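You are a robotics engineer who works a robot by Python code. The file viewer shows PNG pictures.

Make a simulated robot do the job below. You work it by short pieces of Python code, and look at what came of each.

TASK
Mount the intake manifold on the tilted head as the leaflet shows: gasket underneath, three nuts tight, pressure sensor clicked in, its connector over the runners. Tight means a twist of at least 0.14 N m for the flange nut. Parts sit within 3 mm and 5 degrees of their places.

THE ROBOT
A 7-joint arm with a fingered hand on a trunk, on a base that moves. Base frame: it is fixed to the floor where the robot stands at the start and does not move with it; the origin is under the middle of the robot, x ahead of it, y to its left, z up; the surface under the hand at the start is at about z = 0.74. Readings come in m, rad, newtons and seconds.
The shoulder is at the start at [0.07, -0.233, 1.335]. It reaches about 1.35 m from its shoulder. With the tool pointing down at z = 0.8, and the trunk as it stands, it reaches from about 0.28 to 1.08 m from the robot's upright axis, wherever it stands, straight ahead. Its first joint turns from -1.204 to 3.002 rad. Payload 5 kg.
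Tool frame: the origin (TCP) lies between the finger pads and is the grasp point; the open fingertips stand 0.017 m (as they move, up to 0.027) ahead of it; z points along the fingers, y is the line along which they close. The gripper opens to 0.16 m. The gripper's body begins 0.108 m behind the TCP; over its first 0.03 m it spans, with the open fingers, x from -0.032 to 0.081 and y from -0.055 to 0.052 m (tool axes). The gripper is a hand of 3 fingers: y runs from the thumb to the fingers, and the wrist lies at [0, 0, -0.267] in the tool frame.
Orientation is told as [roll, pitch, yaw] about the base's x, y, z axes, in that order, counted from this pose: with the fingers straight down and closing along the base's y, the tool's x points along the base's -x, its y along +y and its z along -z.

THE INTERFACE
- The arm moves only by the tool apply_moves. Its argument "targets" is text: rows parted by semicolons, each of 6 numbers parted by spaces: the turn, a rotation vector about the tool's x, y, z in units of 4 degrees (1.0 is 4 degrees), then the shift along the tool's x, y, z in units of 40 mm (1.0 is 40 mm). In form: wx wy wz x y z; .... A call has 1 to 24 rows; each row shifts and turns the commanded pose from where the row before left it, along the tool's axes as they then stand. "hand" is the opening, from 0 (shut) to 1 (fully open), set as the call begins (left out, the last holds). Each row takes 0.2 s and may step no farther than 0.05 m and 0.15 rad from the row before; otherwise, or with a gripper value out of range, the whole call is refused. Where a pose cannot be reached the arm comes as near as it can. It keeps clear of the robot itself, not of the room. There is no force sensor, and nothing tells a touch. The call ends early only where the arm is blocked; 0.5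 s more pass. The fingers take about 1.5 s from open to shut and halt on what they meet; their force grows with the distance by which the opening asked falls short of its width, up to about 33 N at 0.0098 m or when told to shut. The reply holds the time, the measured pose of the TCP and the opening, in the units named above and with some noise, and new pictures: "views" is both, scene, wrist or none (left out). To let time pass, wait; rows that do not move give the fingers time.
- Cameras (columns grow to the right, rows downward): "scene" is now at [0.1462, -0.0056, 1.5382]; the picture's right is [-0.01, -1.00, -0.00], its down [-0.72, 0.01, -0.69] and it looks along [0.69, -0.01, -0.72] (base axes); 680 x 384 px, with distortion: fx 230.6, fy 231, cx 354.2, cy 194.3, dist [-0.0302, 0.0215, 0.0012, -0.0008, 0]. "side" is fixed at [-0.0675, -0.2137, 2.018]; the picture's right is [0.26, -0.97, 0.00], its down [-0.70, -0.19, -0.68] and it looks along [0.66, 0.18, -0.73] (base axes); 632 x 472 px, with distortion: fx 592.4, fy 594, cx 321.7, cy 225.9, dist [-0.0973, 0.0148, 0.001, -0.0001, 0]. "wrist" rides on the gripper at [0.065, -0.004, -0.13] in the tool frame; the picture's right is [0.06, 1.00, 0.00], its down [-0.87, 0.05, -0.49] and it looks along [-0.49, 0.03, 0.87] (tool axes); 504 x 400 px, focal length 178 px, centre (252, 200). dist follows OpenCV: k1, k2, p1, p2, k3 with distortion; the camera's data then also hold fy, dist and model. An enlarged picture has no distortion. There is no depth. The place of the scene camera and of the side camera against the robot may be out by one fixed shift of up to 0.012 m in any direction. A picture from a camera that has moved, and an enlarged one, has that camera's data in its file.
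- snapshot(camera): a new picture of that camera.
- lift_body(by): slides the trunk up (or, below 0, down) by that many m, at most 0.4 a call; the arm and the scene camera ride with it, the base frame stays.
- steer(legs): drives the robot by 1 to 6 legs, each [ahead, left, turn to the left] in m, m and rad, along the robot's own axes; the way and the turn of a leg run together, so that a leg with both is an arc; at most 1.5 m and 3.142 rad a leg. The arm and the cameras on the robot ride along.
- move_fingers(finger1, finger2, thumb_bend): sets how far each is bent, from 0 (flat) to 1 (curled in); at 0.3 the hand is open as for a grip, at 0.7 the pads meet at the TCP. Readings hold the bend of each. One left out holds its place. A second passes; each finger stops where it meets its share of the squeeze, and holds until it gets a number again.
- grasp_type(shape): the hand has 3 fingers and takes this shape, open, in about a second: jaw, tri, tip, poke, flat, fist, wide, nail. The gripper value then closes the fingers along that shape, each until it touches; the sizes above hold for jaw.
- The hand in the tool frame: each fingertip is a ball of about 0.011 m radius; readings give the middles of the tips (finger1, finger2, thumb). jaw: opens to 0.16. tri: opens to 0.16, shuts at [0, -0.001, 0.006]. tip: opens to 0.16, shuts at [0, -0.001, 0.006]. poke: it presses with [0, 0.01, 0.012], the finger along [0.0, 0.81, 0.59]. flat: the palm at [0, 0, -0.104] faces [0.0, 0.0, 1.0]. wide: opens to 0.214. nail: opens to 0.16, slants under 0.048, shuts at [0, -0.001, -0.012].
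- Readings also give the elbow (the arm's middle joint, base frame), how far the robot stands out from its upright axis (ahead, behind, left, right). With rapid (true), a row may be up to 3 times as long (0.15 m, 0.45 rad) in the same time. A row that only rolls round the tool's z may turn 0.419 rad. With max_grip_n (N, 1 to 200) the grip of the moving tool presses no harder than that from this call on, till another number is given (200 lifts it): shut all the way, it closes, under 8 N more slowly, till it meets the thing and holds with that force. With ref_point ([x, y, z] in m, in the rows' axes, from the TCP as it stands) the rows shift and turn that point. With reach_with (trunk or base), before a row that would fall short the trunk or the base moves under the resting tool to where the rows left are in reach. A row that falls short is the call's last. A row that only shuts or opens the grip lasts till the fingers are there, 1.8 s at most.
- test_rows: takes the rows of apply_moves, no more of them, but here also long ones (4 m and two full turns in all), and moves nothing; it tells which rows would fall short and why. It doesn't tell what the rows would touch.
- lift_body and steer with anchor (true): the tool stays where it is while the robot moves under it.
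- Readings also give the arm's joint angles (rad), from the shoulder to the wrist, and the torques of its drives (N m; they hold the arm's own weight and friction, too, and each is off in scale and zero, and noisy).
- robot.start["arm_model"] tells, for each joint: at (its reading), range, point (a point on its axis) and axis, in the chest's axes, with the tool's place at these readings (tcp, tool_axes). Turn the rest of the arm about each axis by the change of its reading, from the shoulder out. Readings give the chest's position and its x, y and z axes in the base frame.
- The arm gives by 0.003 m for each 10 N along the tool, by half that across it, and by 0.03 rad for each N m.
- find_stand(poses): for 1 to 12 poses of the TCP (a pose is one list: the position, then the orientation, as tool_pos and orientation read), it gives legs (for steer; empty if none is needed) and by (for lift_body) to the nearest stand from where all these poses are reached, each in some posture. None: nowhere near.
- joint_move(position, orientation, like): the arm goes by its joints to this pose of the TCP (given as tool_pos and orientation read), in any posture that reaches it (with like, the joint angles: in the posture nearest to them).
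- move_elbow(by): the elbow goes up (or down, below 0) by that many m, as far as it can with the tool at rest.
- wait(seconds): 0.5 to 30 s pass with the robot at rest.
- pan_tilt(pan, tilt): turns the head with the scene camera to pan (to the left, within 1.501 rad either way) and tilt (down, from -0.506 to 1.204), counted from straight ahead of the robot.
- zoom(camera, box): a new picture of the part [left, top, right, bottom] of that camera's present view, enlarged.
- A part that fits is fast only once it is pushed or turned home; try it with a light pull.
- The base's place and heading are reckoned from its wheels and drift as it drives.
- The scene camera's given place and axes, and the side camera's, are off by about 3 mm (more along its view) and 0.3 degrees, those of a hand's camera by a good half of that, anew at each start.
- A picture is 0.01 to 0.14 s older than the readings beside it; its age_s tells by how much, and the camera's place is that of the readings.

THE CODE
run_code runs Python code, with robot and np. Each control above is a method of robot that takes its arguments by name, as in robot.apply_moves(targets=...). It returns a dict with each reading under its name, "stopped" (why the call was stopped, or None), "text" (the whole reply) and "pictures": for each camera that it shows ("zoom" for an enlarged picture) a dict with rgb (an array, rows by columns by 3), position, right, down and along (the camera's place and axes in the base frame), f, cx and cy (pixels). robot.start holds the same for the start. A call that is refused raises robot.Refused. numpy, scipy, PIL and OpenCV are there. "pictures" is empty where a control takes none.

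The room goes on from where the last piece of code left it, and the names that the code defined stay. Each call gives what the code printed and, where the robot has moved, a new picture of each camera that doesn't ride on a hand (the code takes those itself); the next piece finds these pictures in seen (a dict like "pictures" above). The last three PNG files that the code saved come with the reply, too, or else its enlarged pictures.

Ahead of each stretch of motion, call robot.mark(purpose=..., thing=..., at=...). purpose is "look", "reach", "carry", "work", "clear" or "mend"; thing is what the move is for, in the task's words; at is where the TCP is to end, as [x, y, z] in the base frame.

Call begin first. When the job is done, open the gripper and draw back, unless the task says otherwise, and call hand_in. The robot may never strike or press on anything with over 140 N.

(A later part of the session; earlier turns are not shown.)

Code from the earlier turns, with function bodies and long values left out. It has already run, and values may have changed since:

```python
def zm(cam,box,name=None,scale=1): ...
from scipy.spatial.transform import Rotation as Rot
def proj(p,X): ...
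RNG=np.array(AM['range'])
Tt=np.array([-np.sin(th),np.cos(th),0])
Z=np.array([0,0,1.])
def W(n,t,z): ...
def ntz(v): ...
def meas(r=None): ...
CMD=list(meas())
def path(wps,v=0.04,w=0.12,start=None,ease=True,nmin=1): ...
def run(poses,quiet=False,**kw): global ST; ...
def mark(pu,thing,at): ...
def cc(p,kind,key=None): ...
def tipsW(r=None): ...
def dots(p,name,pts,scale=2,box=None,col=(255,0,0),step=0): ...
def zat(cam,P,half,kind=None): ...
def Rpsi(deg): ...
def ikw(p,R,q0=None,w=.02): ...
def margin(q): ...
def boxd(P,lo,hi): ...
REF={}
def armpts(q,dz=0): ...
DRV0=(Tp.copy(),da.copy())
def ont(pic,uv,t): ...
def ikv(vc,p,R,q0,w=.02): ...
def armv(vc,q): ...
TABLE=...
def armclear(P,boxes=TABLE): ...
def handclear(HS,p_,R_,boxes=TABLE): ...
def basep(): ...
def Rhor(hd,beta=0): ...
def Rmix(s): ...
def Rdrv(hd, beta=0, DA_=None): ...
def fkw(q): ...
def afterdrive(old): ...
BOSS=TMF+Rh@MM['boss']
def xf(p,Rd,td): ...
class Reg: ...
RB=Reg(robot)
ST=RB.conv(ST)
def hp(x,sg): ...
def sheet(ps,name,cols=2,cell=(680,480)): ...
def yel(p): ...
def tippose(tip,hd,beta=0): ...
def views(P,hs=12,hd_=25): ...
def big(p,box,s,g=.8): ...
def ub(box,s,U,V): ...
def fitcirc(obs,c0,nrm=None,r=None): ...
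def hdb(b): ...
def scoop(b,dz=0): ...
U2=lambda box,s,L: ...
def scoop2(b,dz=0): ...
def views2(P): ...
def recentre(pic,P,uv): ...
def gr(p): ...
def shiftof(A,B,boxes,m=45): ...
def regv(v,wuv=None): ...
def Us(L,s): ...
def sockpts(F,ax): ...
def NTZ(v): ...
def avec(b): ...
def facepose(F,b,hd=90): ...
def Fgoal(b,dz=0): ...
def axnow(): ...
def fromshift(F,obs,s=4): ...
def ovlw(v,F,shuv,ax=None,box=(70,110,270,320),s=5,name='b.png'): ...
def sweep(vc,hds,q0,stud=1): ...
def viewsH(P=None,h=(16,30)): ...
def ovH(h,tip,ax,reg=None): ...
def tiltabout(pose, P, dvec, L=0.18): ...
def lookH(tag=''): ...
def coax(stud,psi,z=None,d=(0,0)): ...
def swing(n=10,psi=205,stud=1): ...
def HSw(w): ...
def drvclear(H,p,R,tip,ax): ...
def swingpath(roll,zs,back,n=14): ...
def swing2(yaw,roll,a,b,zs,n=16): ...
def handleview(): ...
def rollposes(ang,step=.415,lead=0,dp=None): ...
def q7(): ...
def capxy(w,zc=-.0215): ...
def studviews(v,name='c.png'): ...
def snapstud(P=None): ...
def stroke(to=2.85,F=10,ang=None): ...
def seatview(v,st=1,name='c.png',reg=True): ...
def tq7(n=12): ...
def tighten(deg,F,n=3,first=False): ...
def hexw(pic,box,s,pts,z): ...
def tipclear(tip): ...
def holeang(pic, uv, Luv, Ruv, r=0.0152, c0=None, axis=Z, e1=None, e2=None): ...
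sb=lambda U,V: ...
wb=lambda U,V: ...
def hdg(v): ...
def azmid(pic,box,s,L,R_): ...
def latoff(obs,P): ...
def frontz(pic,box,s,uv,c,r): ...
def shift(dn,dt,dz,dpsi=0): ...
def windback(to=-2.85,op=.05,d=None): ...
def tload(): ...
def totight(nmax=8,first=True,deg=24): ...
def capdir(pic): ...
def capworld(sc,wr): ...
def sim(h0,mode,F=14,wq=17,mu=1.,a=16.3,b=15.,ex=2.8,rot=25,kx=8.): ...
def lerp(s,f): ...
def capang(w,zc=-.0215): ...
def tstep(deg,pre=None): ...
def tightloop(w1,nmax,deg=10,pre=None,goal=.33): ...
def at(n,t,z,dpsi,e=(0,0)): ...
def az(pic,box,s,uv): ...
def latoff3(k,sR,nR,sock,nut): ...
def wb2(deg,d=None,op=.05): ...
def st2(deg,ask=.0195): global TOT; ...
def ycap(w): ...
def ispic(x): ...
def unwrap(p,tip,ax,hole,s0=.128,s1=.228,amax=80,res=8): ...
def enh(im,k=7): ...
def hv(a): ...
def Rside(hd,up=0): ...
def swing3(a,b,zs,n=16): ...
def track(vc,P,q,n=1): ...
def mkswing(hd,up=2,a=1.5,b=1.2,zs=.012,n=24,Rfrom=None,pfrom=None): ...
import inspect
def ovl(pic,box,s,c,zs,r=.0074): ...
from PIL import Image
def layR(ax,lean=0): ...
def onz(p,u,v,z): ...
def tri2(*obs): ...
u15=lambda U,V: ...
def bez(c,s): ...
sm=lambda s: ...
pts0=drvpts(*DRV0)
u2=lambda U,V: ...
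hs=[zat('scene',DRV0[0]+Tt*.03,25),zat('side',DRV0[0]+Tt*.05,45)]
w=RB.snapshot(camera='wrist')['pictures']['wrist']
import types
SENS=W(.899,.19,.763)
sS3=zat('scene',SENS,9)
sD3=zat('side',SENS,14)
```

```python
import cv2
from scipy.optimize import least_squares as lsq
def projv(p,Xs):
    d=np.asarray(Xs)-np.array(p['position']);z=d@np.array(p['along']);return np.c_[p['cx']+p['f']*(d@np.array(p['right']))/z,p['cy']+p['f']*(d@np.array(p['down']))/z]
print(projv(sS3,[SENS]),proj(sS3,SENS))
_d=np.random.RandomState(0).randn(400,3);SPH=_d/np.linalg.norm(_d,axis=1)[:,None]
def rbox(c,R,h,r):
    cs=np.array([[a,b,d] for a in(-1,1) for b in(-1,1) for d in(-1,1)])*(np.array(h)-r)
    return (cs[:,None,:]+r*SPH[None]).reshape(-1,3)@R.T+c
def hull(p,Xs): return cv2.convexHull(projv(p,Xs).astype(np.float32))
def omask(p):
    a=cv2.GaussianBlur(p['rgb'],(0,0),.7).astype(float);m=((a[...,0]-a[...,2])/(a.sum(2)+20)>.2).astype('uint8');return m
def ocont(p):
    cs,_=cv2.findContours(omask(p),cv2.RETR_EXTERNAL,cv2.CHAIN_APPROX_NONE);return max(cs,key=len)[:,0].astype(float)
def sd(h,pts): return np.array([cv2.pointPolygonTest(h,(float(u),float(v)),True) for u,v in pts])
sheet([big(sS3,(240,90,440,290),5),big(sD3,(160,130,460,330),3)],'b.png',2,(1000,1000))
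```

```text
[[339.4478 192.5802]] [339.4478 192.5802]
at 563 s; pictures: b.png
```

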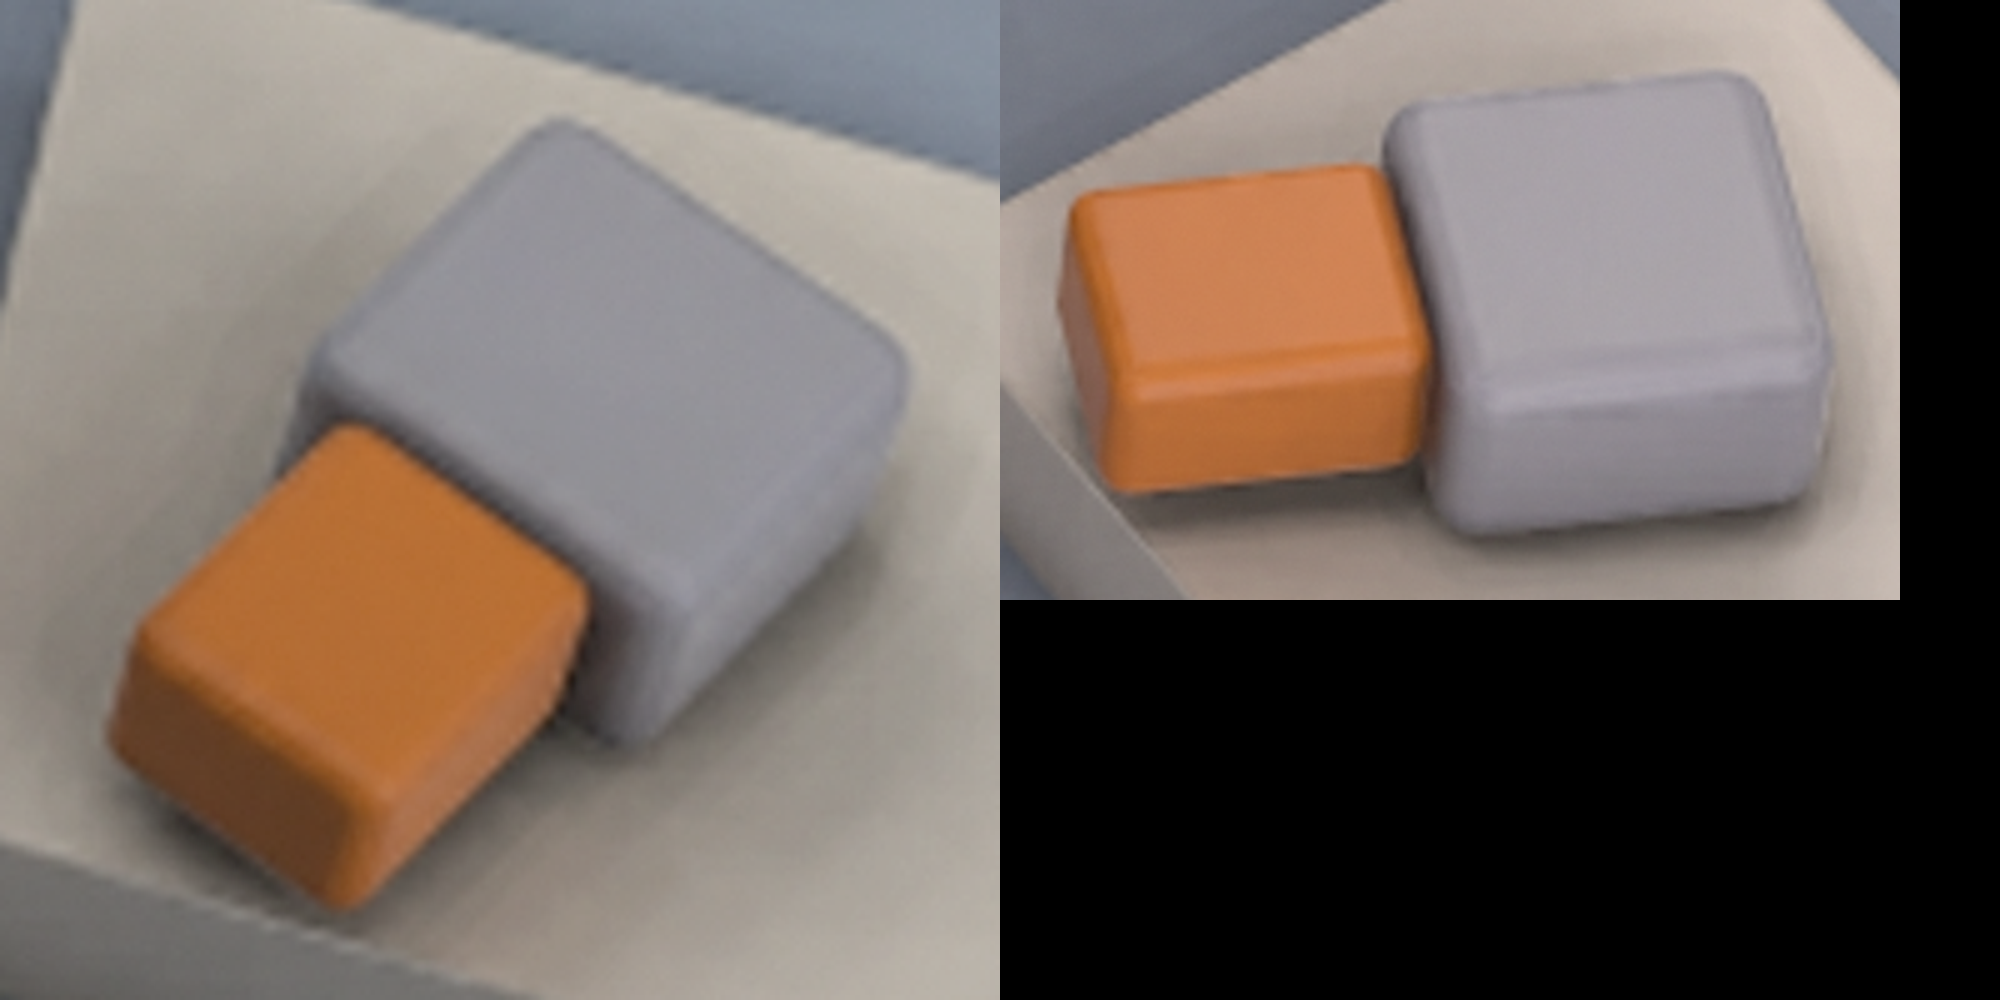

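```python
bS,bD=(240,90,440,290),(160,130,460,330)
gS=np.array([ub(bS,5,*p) for p in [(318,340),(430,228),(535,125),(562,117),(590,126),(740,226),(885,325),(910,370),(900,415),(870,490),(845,540),(750,645),(660,735),(630,746),(590,727),(297,400),(278,465)]])
gD=np.array([ub(bD,3,p[0]-1000,p[1]) for p in [(1382,145),(1395,112),(1420,101),(1560,87),(1720,70),(1755,82),(1770,120),(1800,235),(1832,350),(1829,420),(1820,470),(1800,497),(1640,517),(1480,535),(1445,525),(1425,480)]])
oS,oD=ocont(sS3),ocont(sD3)
hS=np.array([(259,76),(484,140),(447,319),(217,250)],float);hD=np.array([(388,79),(588,299),(324,439),(126,217)],float)
def sens(x):
    c=W(*x[:3]);R=np.c_[hv(x[3]),hv(x[3]+90),Z];g=rbox(c,R,x[4:7],x[7]);o=rbox(c+R@[x[4]+x[8]-x[13],0,x[12]],R,x[8:11],x[11]);return g,o
def res(x):
    g,o=sens(x);sp=dict(sS3);sp['cx']+=x[14];sp['cy']+=x[15]
    hc=W(x[16],x[17],x[18]);HC=[hc+hv(x[19])*a*x[20]+hv(x[19]+90)*b*x[20] for a,b in((1,1),(1,-1),(-1,-1),(-1,1))]
    return np.r_[sd(hull(sp,g),gS),sd(hull(sD3,g),gD),.3*(sd(hull(sp,o),oS[::3])-.4),.3*(sd(hull(sD3,o),oD[::3])-.4),(projv(sp,HC)-hS).ravel(),(projv(sD3,HC)-hD).ravel(),(x[18]-.7548)*1e4,x[13]*1e3]
x0=np.array([.905,.184,.763,132,.011,.011,.0075,.002,.009,.008,.006,.0015,0,0,0,0,.905,.184,.7548,-21,.03])
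sc=np.array([1e-3]*3+[1]+[1e-3]*10+[1,1,1e-3,1e-3,1e-3,1,1e-3])
s_=lsq(lambda y:res(x0+y*sc),np.zeros(len(x0)),diff_step=None,jac=lambda y:np.array([(res(x0+(y+.05*e)*sc)-res(x0+(y-.05*e)*sc))/.1 for e in np.eye(len(x0))]).T,loss='soft_l1')
xs=x0+s_.x*sc;print(np.round(xs[:3],4),xs[3].round(1),(xs[4:14]*1e3).round(2),xs[14:16].round(1),xs[16:19].round(4),xs[19].round(1),xs[20],np.std(s_.fun))
```

```text
[0.905  0.1842 0.763 ] 133.6 [11.8  11.76  7.9   2.5   9.41  7.69  5.06  0.02  1.08 -0.31] [0.7 3.1] [0.9052 0.1842 0.7548] -21.5 0.029837473407760964 0.4892809320068468
at 563 s; pictures: none, as the robot has not moved
```

```python
SC=W(*xs[:3]);sH=xs[3]
Rp=Rpsi(sH);print(hdg(Rp[:,0]))
pP=SC+hv(sH)*.007;pP[2]=.7673+.006
print(ntz(pP),[handclear(HSw(w_),pP+Z*.002,Rp,TABLE[5:]) for w_ in (.024,.036,.042,.048)])
H=HSw(.042);c_w=pP+H[:,:3]@Rp.T;i=np.argsort(boxd(c_w,*TABLE[5])-H[:,3])[:3];print([(ntz(c_w[j]).round(3),H[j].round(3)) for j in i])
pS,RS=CMD[0].copy(),CMD[1].copy();rvs=Rot.from_matrix(Rp@RS.T).as_rotvec()
pAb=pP+Z*.045-Tt*.004
P=[(pS+Z*.008,RS),(pS+Z*.024,RS)]
for s in np.linspace(0,1,19)[1:]:
    s2=.5*s+.5*s*s*(3-2*s)
    P.append((bez([pS+Z*.024,W(1.14,.30,.88),W(1.12,.06,.86),W(.95,.15,.86),pAb],s2),Rot.from_rotvec(rvs*np.clip((s2-.1)/.85,0,1)).as_matrix()@RS))
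q=np.array(ST['joint angles'])
for p,R in P:
    q,e=ikw(p,R,q);print(ntz(p).round(3),round(e,4),armclear(armpts(q)),handclear(HSw(.048),p,R,TABLE[5:]),q.round(2))
print(max(np.linalg.norm(a[0]-b[0]) for a,b in zip(P[:-1],P[1:])))
Rb=Rpsi(180)
for p,R in path([(pP+Z*.2,Rp),(pP+Z*.39,Rb),(BOSS+Z*.06,Rb),(BOSS+Z*.018,Rb)],.1,.3,start=(pP,Rp)):
    q,e=ikw(p,R,q);print(ntz(p).round(3),round(e,4),q.round(2),round(margin(q),2))
print(RNG.round(2).T)
```

```text
-46.411134268150164
[0.9002 0.1893 0.7733] [19, 17, 16, 15]
[(array([0.942, 0.234, 0.828]), array([-0.004, -0.06 , -0.054,  0.016])), (array([0.944, 0.231, 0.828]), array([ 0.   , -0.06 , -0.054,  0.016])), (array([0.944, 0.231, 0.828]), array([ 0.   , -0.06 , -0.054,  0.016]))]
[1.112 0.329 0.769] 0.0 48 14 [ 1.62  0.34 -2.19  1.27 -0.94  0.24 -0.4 ]
[1.112 0.329 0.785] 0.0 52 14 [ 1.64  0.34 -2.18  1.29 -0.95  0.24 -0.39]
[1.115 0.324 0.796] 0.0 59 17 [ 1.65  0.35 -2.18  1.29 -0.96  0.25 -0.4 ]
[1.118 0.315 0.809] 0.0 69 20 [ 1.67  0.36 -2.18  1.29 -0.97  0.27 -0.41]
[1.12  0.3   0.822] 0.0 81 23 [ 1.69  0.38 -2.19  1.3  -0.97  0.28 -0.44]
[1.121 0.281 0.833] 0.0 96 24 [ 1.71  0.4  -2.21  1.31 -0.97  0.3  -0.51]
[1.118 0.258 0.842] 0.0 110 23 [ 1.74  0.42 -2.23  1.33 -0.97  0.31 -0.59]
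[1.112 0.233 0.85 ] 0.0 117 22 [ 1.76  0.45 -2.26  1.36 -0.96  0.32 -0.67]
[1.102 0.208 0.854] 0.0 124 39 [ 1.78  0.49 -2.28  1.39 -0.95  0.32 -0.75]
[1.087 0.185 0.857] 0.0 130 61 [ 1.81  0.52 -2.31  1.44 -0.94  0.31 -0.82]
[1.068 0.167 0.858] 0.0 134 61 [ 1.83  0.56 -2.33  1.49 -0.93  0.29 -0.89]
[1.046 0.155 0.857] 0.0 136 64 [ 1.85  0.59 -2.36  1.56 -0.92  0.26 -0.95]
[1.022 0.148 0.854] 0.0 135 70 [ 1.87  0.61 -2.38  1.62 -0.91  0.23 -1.01]
[0.997 0.148 0.851] 0.0 132 69 [ 1.88  0.63 -2.39  1.69 -0.9   0.2  -1.05]
[0.973 0.151 0.846] 0.0 125 63 [ 1.89  0.65 -2.4   1.75 -0.89  0.16 -1.09]
[0.951 0.158 0.841] 0.0 116 53 [ 1.9   0.65 -2.41  1.8  -0.89  0.12 -1.12]
[0.933 0.166 0.835] 0.0 105 42 [ 1.9   0.65 -2.42  1.84 -0.88  0.09 -1.14]
[0.918 0.174 0.829] 0.0 95 32 [ 1.9   0.65 -2.43  1.88 -0.87  0.07 -1.17]
[0.907 0.18  0.823] 0.0 86 24 [ 1.89  0.64 -2.43  1.9  -0.87  0.04 -1.17]
[0.9   0.185 0.818] 0.0 79 19 [ 1.88  0.64 -2.43  1.91 -0.86  0.03 -1.16]
0.027475573672451802
[0.9   0.189 0.793] 0.0 [ 1.84  0.62 -2.43  1.89 -0.84  0.01 -1.16] 0.13
[0.9   0.189 0.829] 0.0 [ 1.9   0.64 -2.42  1.92 -0.87  0.04 -1.15] 0.14
[0.9   0.189 0.864] 0.0 [ 1.95  0.65 -2.41  1.95 -0.9   0.07 -1.14] 0.15
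[0.9   0.189 0.897] 0.0 [ 2.    0.66 -2.4   1.97 -0.93  0.11 -1.13] 0.16
[0.9   0.189 0.928] 0.0 [ 2.05  0.67 -2.39  1.99 -0.96  0.14 -1.12] 0.17
[0.9   0.189 0.957] 0.0 [ 2.09  0.67 -2.38  2.   -0.99  0.18 -1.12] 0.18
[0.9   0.189 0.985] 0.0 [ 2.13  0.68 -2.38  2.01 -1.01  0.21 -1.16] 0.19
[0.9   0.189 1.014] 0.0 [ 2.18  0.68 -2.38  2.02 -1.03  0.26 -1.25] 0.19
[0.9   0.189 1.044] 0.0 [ 2.23  0.68 -2.37  2.02 -1.04  0.3  -1.35] 0.19
[0.9   0.189 1.073] 0.0 [ 2.27  0.68 -2.37  2.02 -1.06  0.34 -1.45] 0.19
[0.9   0.189 1.1  ] 0.0 [ 2.31  0.67 -2.37  2.02 -1.08  0.39 -1.56] 0.2
[0.9   0.189 1.124] 0.0 [ 2.35  0.67 -2.37  2.01 -1.09  0.42 -1.66] 0.19
[0.9   0.189 1.144] 0.0 [ 2.38  0.66 -2.37  2.01 -1.1   0.45 -1.76] 0.19
[0.9   0.189 1.157] 0.0 [ 2.4   0.66 -2.38  2.   -1.1   0.48 -1.87] 0.19
[0.9   0.19  1.164] 0.0 [ 2.42  0.65 -2.38  2.   -1.1   0.49 -1.95] 0.18
[0.904 0.205 1.167] 0.0 [ 2.41  0.63 -2.37  1.99 -1.1   0.5  -1.93] 0.2
[0.911 0.238 1.17 ] 0.0 [ 2.39  0.58 -2.33  1.98 -1.09  0.51 -1.88] 0.23
[0.92  0.282 1.173] 0.0 [ 2.36  0.52 -2.29  1.94 -1.07  0.52 -1.83] 0.27
[0.931 0.33  1.175] 0.0 [ 2.33  0.45 -2.25  1.9  -1.06  0.54 -1.78] 0.31
[0.94  0.374 1.177] 0.0 [ 2.31  0.38 -2.22  1.86 -1.06  0.56 -1.74] 0.35
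[0.947 0.407 1.178] 0.0 [ 2.29  0.33 -2.2   1.82 -1.06  0.57 -1.72] 0.37
[0.951 0.422 1.178] 0.0 [ 2.28  0.3  -2.19  1.8  -1.06  0.58 -1.71] 0.38
[0.951 0.423 1.155] 0.0 [ 2.26  0.3  -2.19  1.81 -1.04  0.54 -1.7 ] 0.37
[0.951 0.423 1.136] 0.0 [ 2.23  0.3  -2.2   1.81 -1.03  0.52 -1.69] 0.37
[[-1.15 -0.4  -2.57  0.03 -1.47 -2.01 -3.  ]
 [ 2.97  2.57  2.57  2.51  1.47  2.01  3.  ]]
at 563 s; pictures: none, as the robot has not moved
```

```python
r=run(P[:2]) if False else None
mark('reach','pressure sensor',pP)
r=run(P,hand=.046/.16)
w=zm('wrist',[170,120,340,255]);wc=cc(w,'wrist')
g,o_=sens(xs)
def outl(p,name,sets,scale=2,box=None):
    im=Image.fromarray(p['rgb']);box=box or (0,0,im.width,im.height);im=im.crop(box);im=np.array(im.resize((int(im.width*scale),int(im.height*scale)),Image.BICUBIC))
    for S in sets:
        h=hull(p,S)[:,0];h=(h-np.array(box[:2])+.5)*scale-.5;cv2.polylines(im,[np.round(h*8).astype(np.int32)],True,(0,255,0),1,cv2.LINE_AA,3)
    im=Image.fromarray(im)
    if name: im.save(name)
    return im
outl(wc,'a.png',[g,o_])
hs=[zat('scene',SC+Z*.04,30),zat('side',DRV0[0]+Tt*.1,70)]
outl(hs[0],'b.png',[g,o_],1.5);dots(hs[1],'c.png',pts0,scale=1.5)
```

```text
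t 567.8 stopped None ntz [0.8984 0.1839 0.8146] err mm [-1.76 -1.38 -3.7 ] rot mrad [-7.2 -5.5  5.6] w 0.045
  q [1.733, 0.742, -2.169, 1.916, -1.077, -0.059, -1.211] tq [44.31, -2.61, 20.84, 4.48, 0.32, -0.43, 0.46] 
  tips [[0.0153, 0.033, 0.0074], [-0.0146, 0.0335, 0.007], [-0.0002, -0.0356, 0.0049]] bend [0.59, 0.59, 0.59]
at 568 s; pictures: scene, side, a.png, b.png, c.png
```

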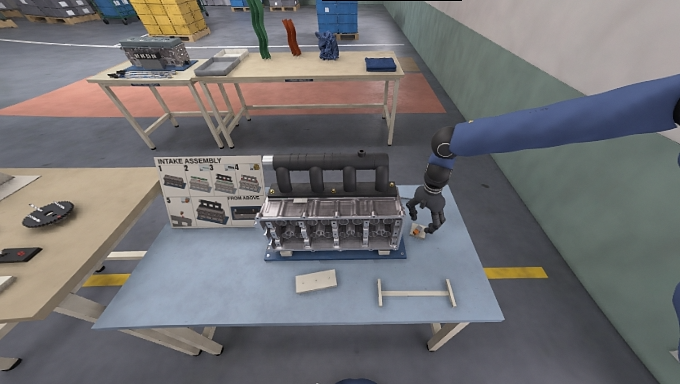

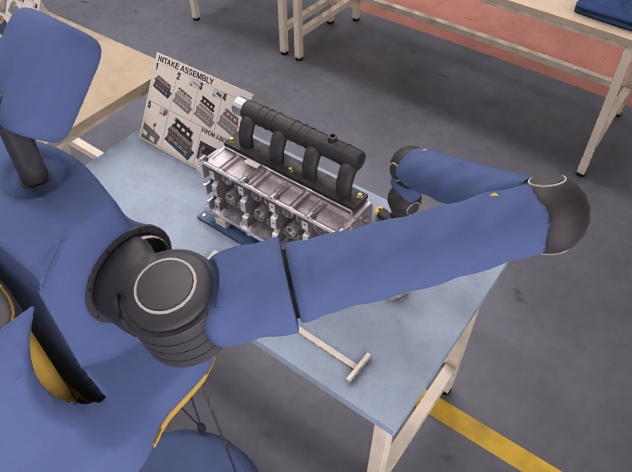

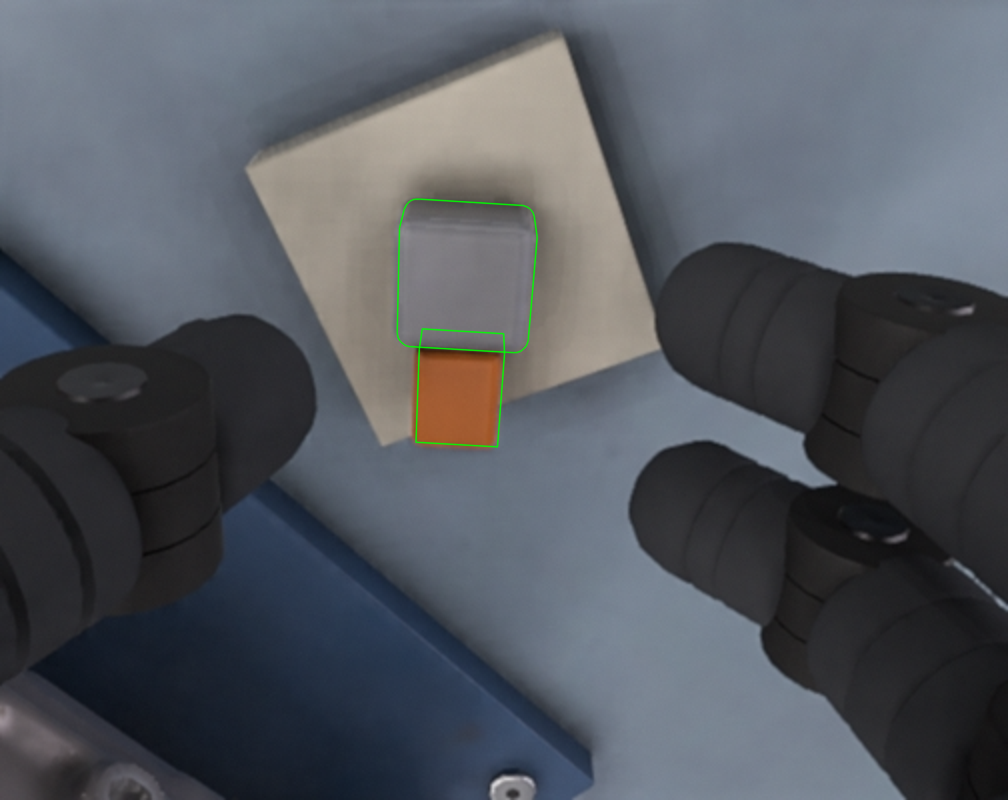

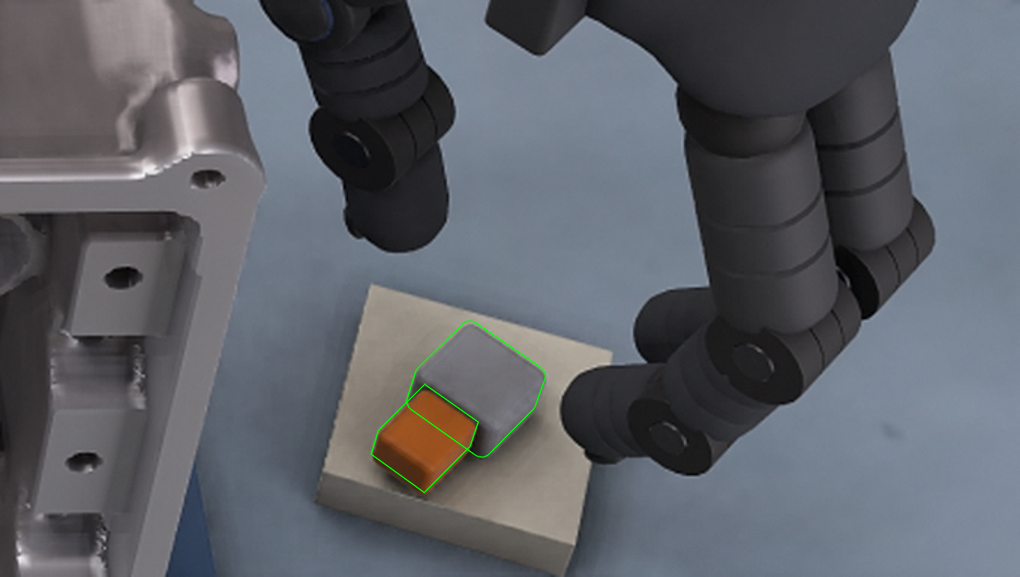

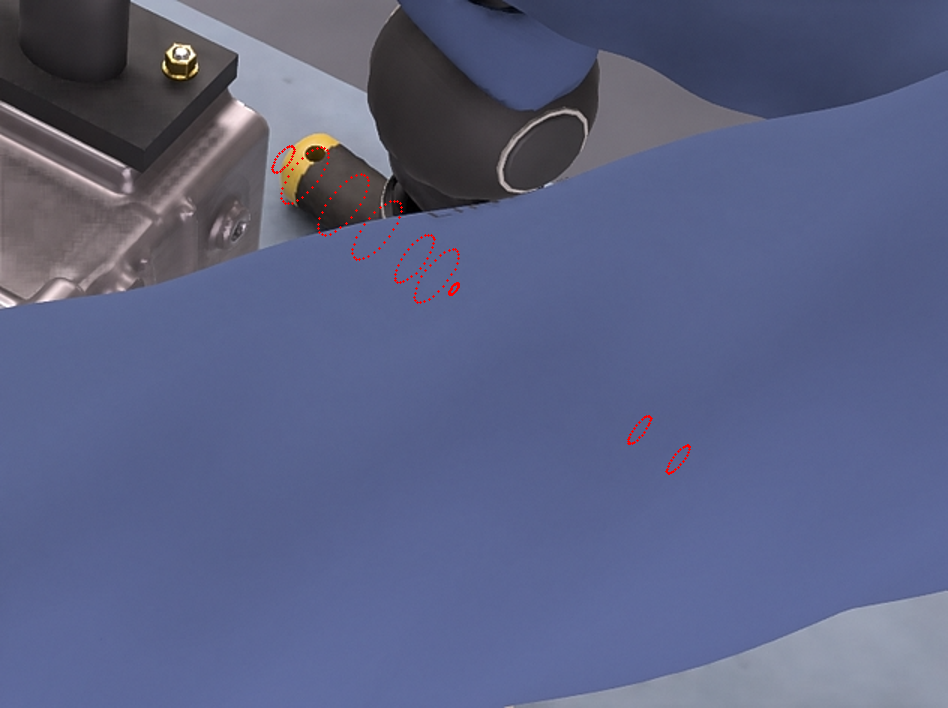

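```python
pm,Rm=meas();cmS=pm-CMD[0];dRm=Rm@CMD[1].T
Rp2=Rot.from_rotvec(-Rot.from_matrix(dRm).as_rotvec()*.8).as_matrix()@Rp
tgt=np.r_[pP[:2],.7765]-cmS*np.array([1,1,.7]);pA=CMD[0].copy()
P=[(np.r_[pA[:2]+(tgt-pA)[:2]*min(1,s*2),pA[2]+(tgt[2]-pA[2])*s],Rp2) for s in (.15,.35,.55,.72,.86,.95,1,1)]
r=run(P,hand=.035/.16)
BWS=[190,140,320,243]
w=zm('wrist',BWS);wc=cc(w,'wrist');pm,Rm=meas()
print('sensor in tool',(Rm.T@(SC-pm)*1e3).round(1), hdg(Rm[:,0]))
def balls(): return [c+SPH*rr for c,rr in zip(tipsW(),(.0104,.0104,.0116))]
outl(wc,'a.png',[g,o_]+balls())
hs=[zat('scene',SC+Z*.01,14)]
outl(hs[0],'b.png',[g,o_]+balls(),2)
```

```text
t 569.5 stopped None ntz [0.9    0.189  0.7769] err mm [-1.98 -1.66 -2.19] rot mrad [-10.6   0.7   2.1] w 0.0348
  q [1.658, 0.717, -2.169, 1.859, -1.04, -0.087, -1.229] tq [44.42, -1.57, 20.13, 6.64, 0.22, -0.61, 0.43] 
  tips [[0.0153, 0.0267, 0.0058], [-0.0148, 0.0278, 0.0059], [0.0006, -0.0289, 0.0048]] bend [0.62, 0.62, 0.62]
sensor in tool [ 6.9 -0.5 13.9] -46.5487195471193
at 570 s; pictures: scene, side, a.png, b.png
```

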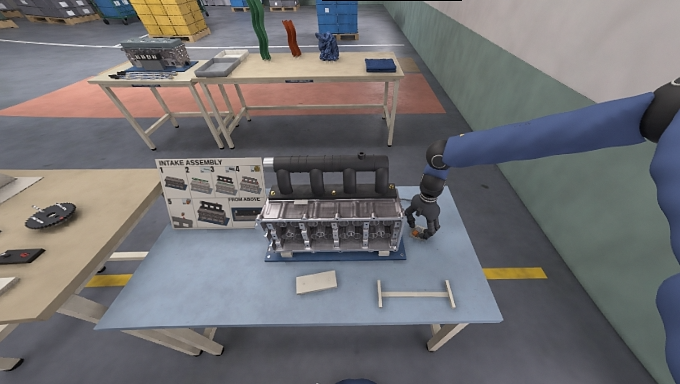

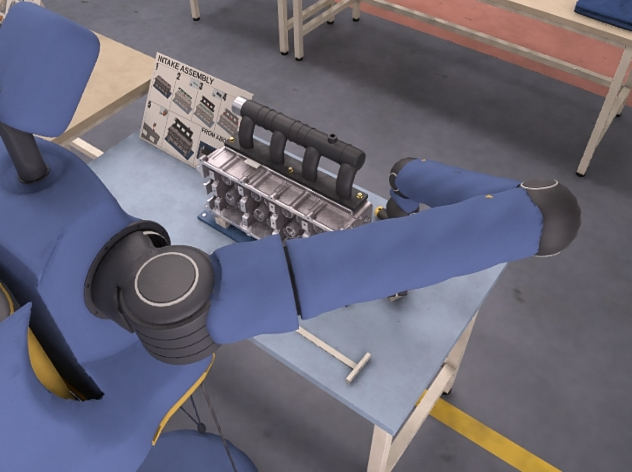

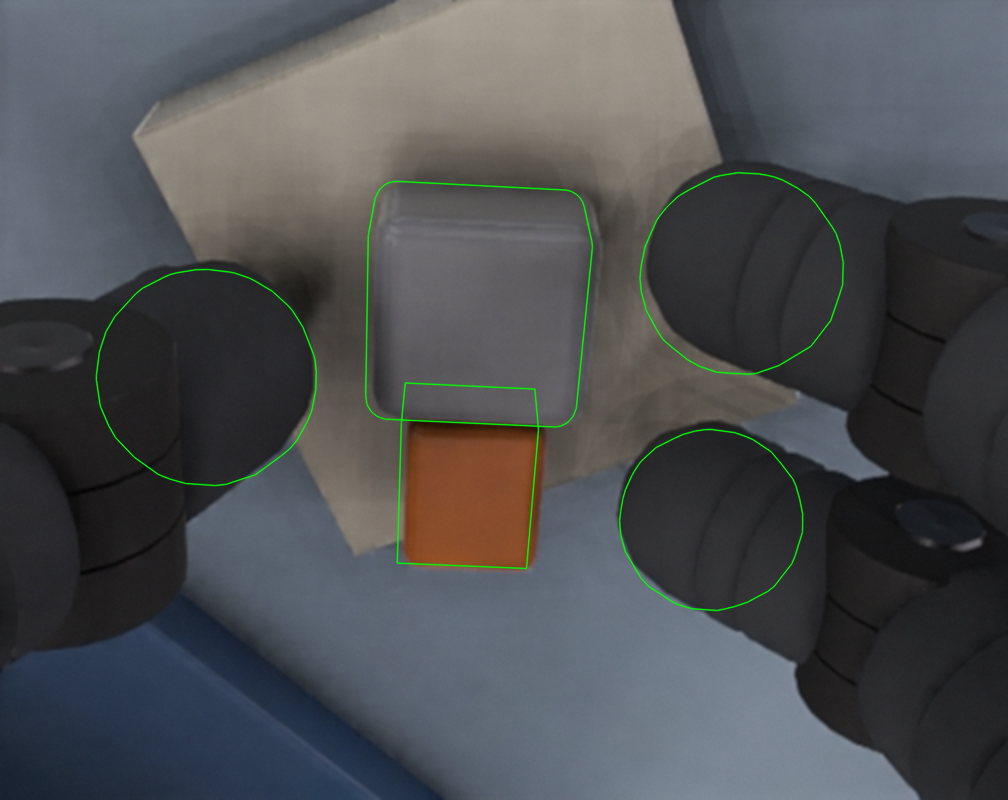

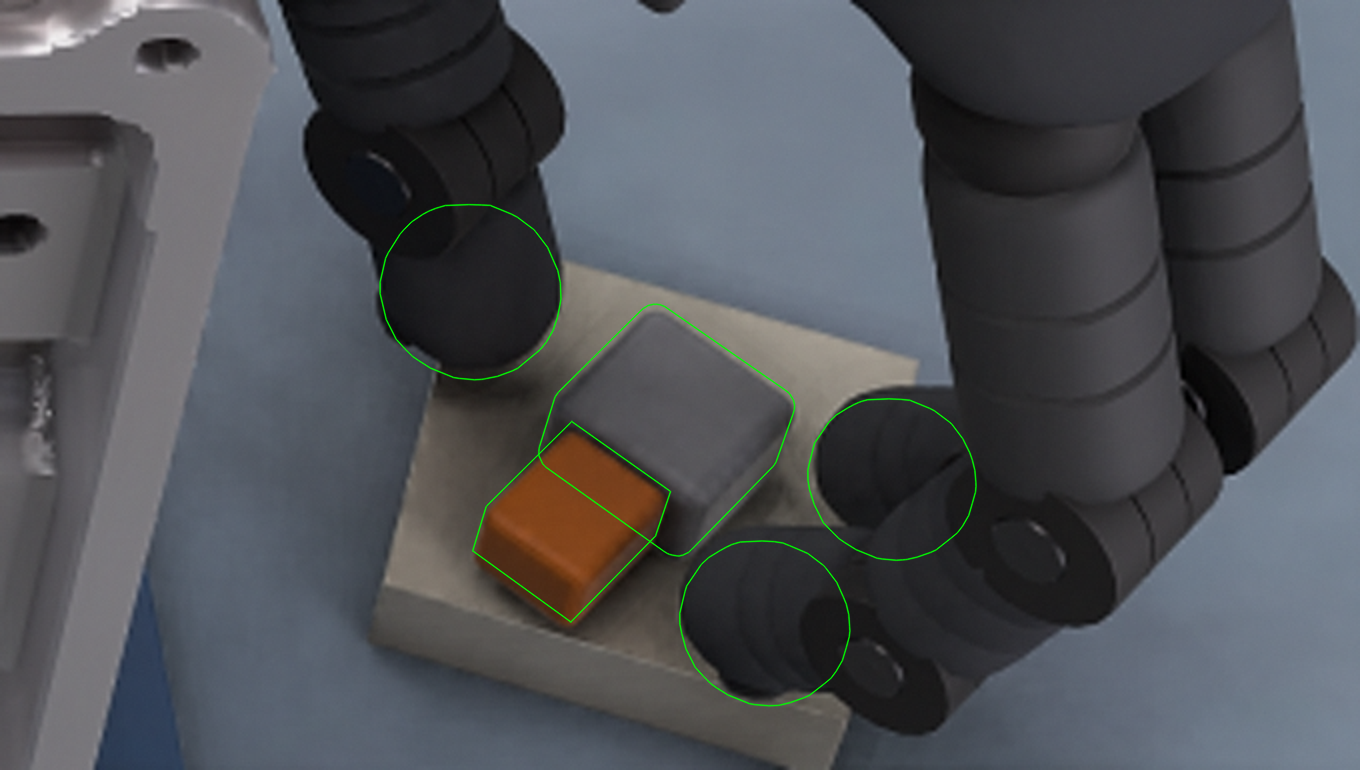

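```python
pG=(CMD[0]-Z*.0048-CMD[1][:,0]*.0006,CMD[1])
r=run([((CMD[0]+pG[0])/2,CMD[1]),pG,pG])
r=run([pG]*3,hand=0,max_grip_n=14)
w=zm('wrist',BWS);wc=cc(w,'wrist');pm,Rm=meas()
print('sensor in tool',(Rm.T@(SC-pm)*1e3).round(1), hdg(Rm[:,0]))
outl(wc,'a.png',[g,o_]+balls())
hs=[zat('scene',SC+Z*.01,14)]
outl(hs[0],'b.png',[g,o_]+balls(),2)
```

```text
t 570.2 stopped None ntz [0.8992 0.1877 0.7729] err mm [-2.32 -3.38 -1.39] rot mrad [-10.6   0.7   2.1] w 0.0349
  q [1.651, 0.717, -2.171, 1.857, -1.035, -0.093, -1.23] tq [44.58, -0.9, 21.04, 7.02, 0.09, -0.54, 0.36] 
  tips [[0.0153, 0.0267, 0.0058], [-0.0148, 0.0278, 0.0059], [0.0006, -0.0289, 0.0048]] bend [0.62, 0.62, 0.62]
t 571.8 stopped None ntz [0.8991 0.1877 0.7726] err mm [-2.41 -3.41 -1.69] rot mrad [-10.6   0.7   2.1] w 0.0186
  q [1.651, 0.716, -2.171, 1.857, -1.035, -0.093, -1.23] tq [43.88, -0.14, 20.25, 6.06, 0.04, -0.52, 0.26] 
  tips [[0.0145, 0.0208, 0.0059], [-0.0149, 0.019, 0.0058], [-0.0003, -0.0193, 0.0054]] bend [0.65, 0.66, 0.66]
sensor in tool [ 6.6 -2.   9.6] -46.5487195471193
at 572 s; pictures: scene, side, a.png, b.png
```

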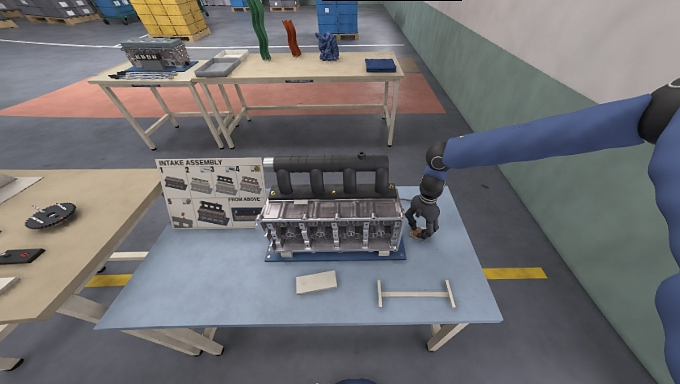

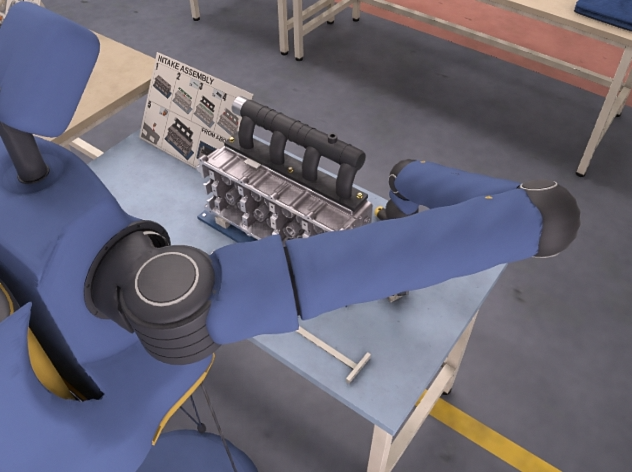

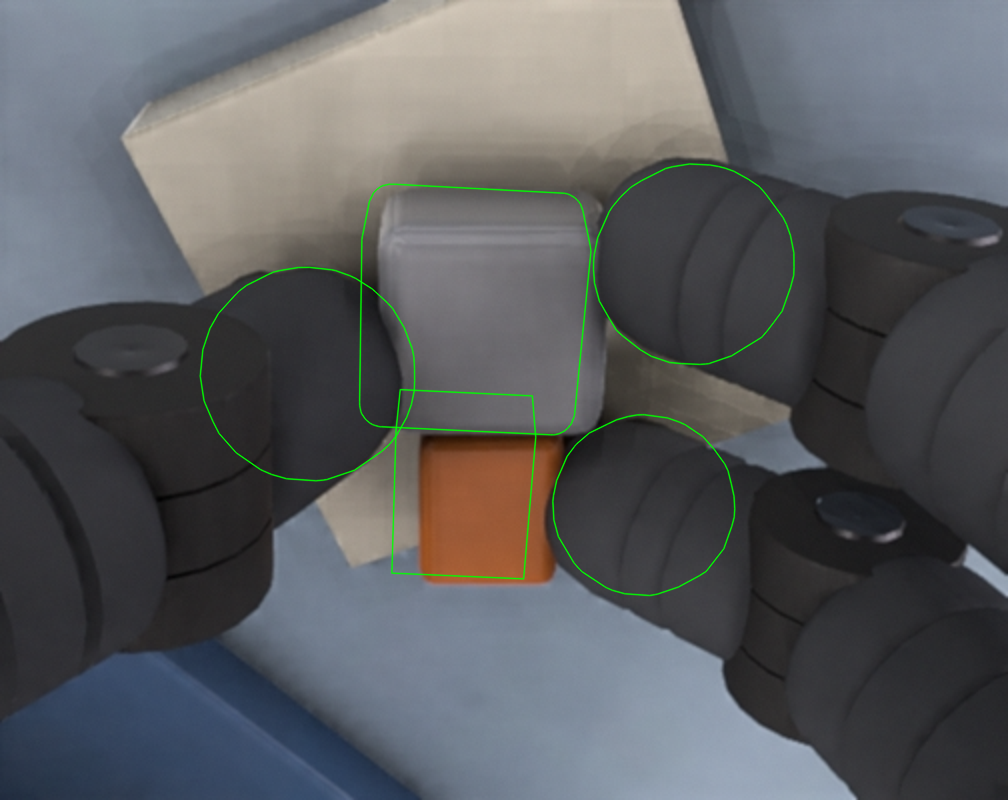

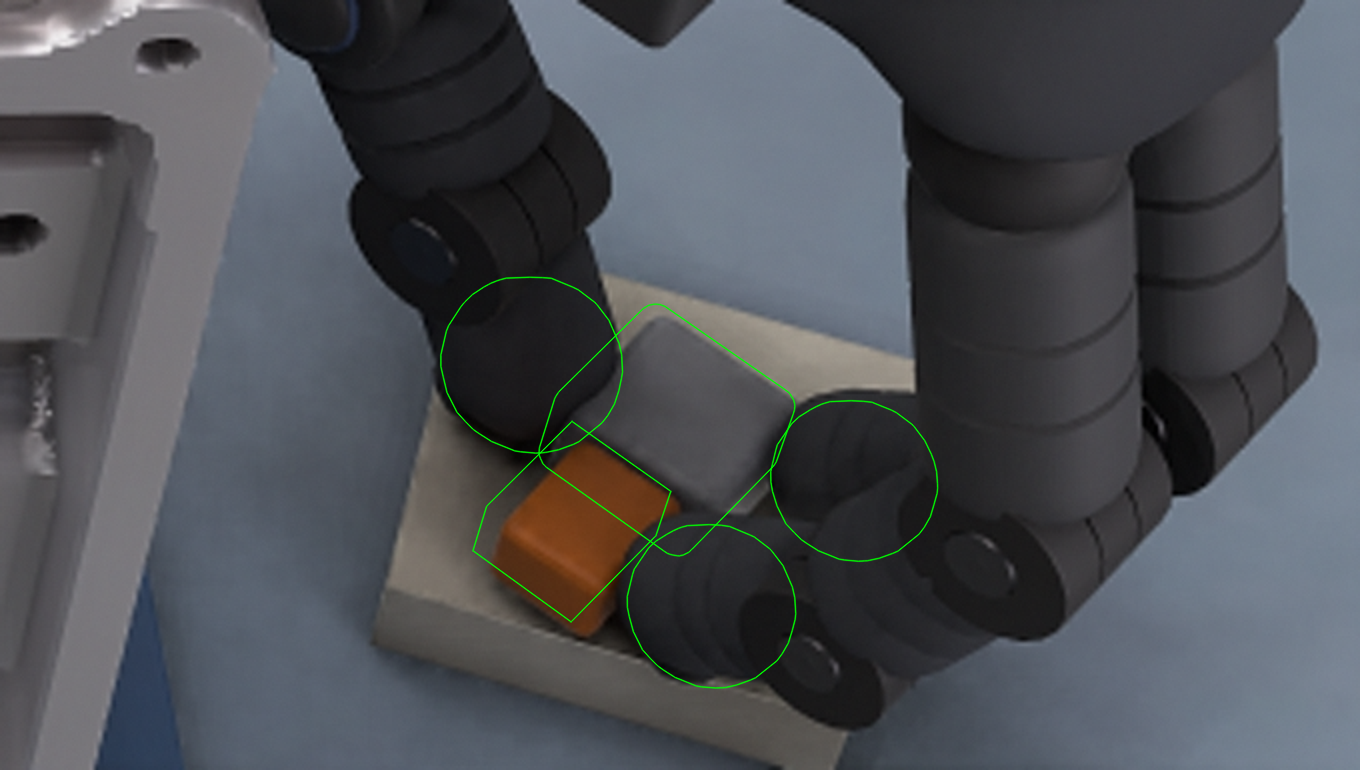

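```python
wGs=w
mark('carry','pressure sensor',BOSS+Z*.02)
r=run([shift(0.3,.3,z) for z in (2.5,6,11,17,24,32,40)])
w=zm('wrist',BWS);pm,Rm=meas()
hs=[zat('scene',SC+Z*.025,16)]
sheet([big(wGs,(0,0,504,400),2),big(w,(0,0,504,400),2)],'a.png',2,(1000,800))
big(hs[0],(0,0,680,385),2).save('b.png')
```

```text
t 573.7 stopped None ntz [0.899  0.1889 0.8114] err mm [-2.78 -2.47 -2.89] rot mrad [-5.7 -1.6  2.1] w 0.018
  q [1.702, 0.733, -2.155, 1.895, -1.073, -0.061, -1.21] tq [43.95, -1.47, 20.74, 4.94, 0.18, -0.49, 0.48] 
  tips [[0.0145, 0.0208, 0.0059], [-0.0149, 0.019, 0.0058], [-0.0003, -0.0193, 0.0054]] bend [0.65, 0.66, 0.66]
at 574 s; pictures: scene, side, a.png, b.png
```

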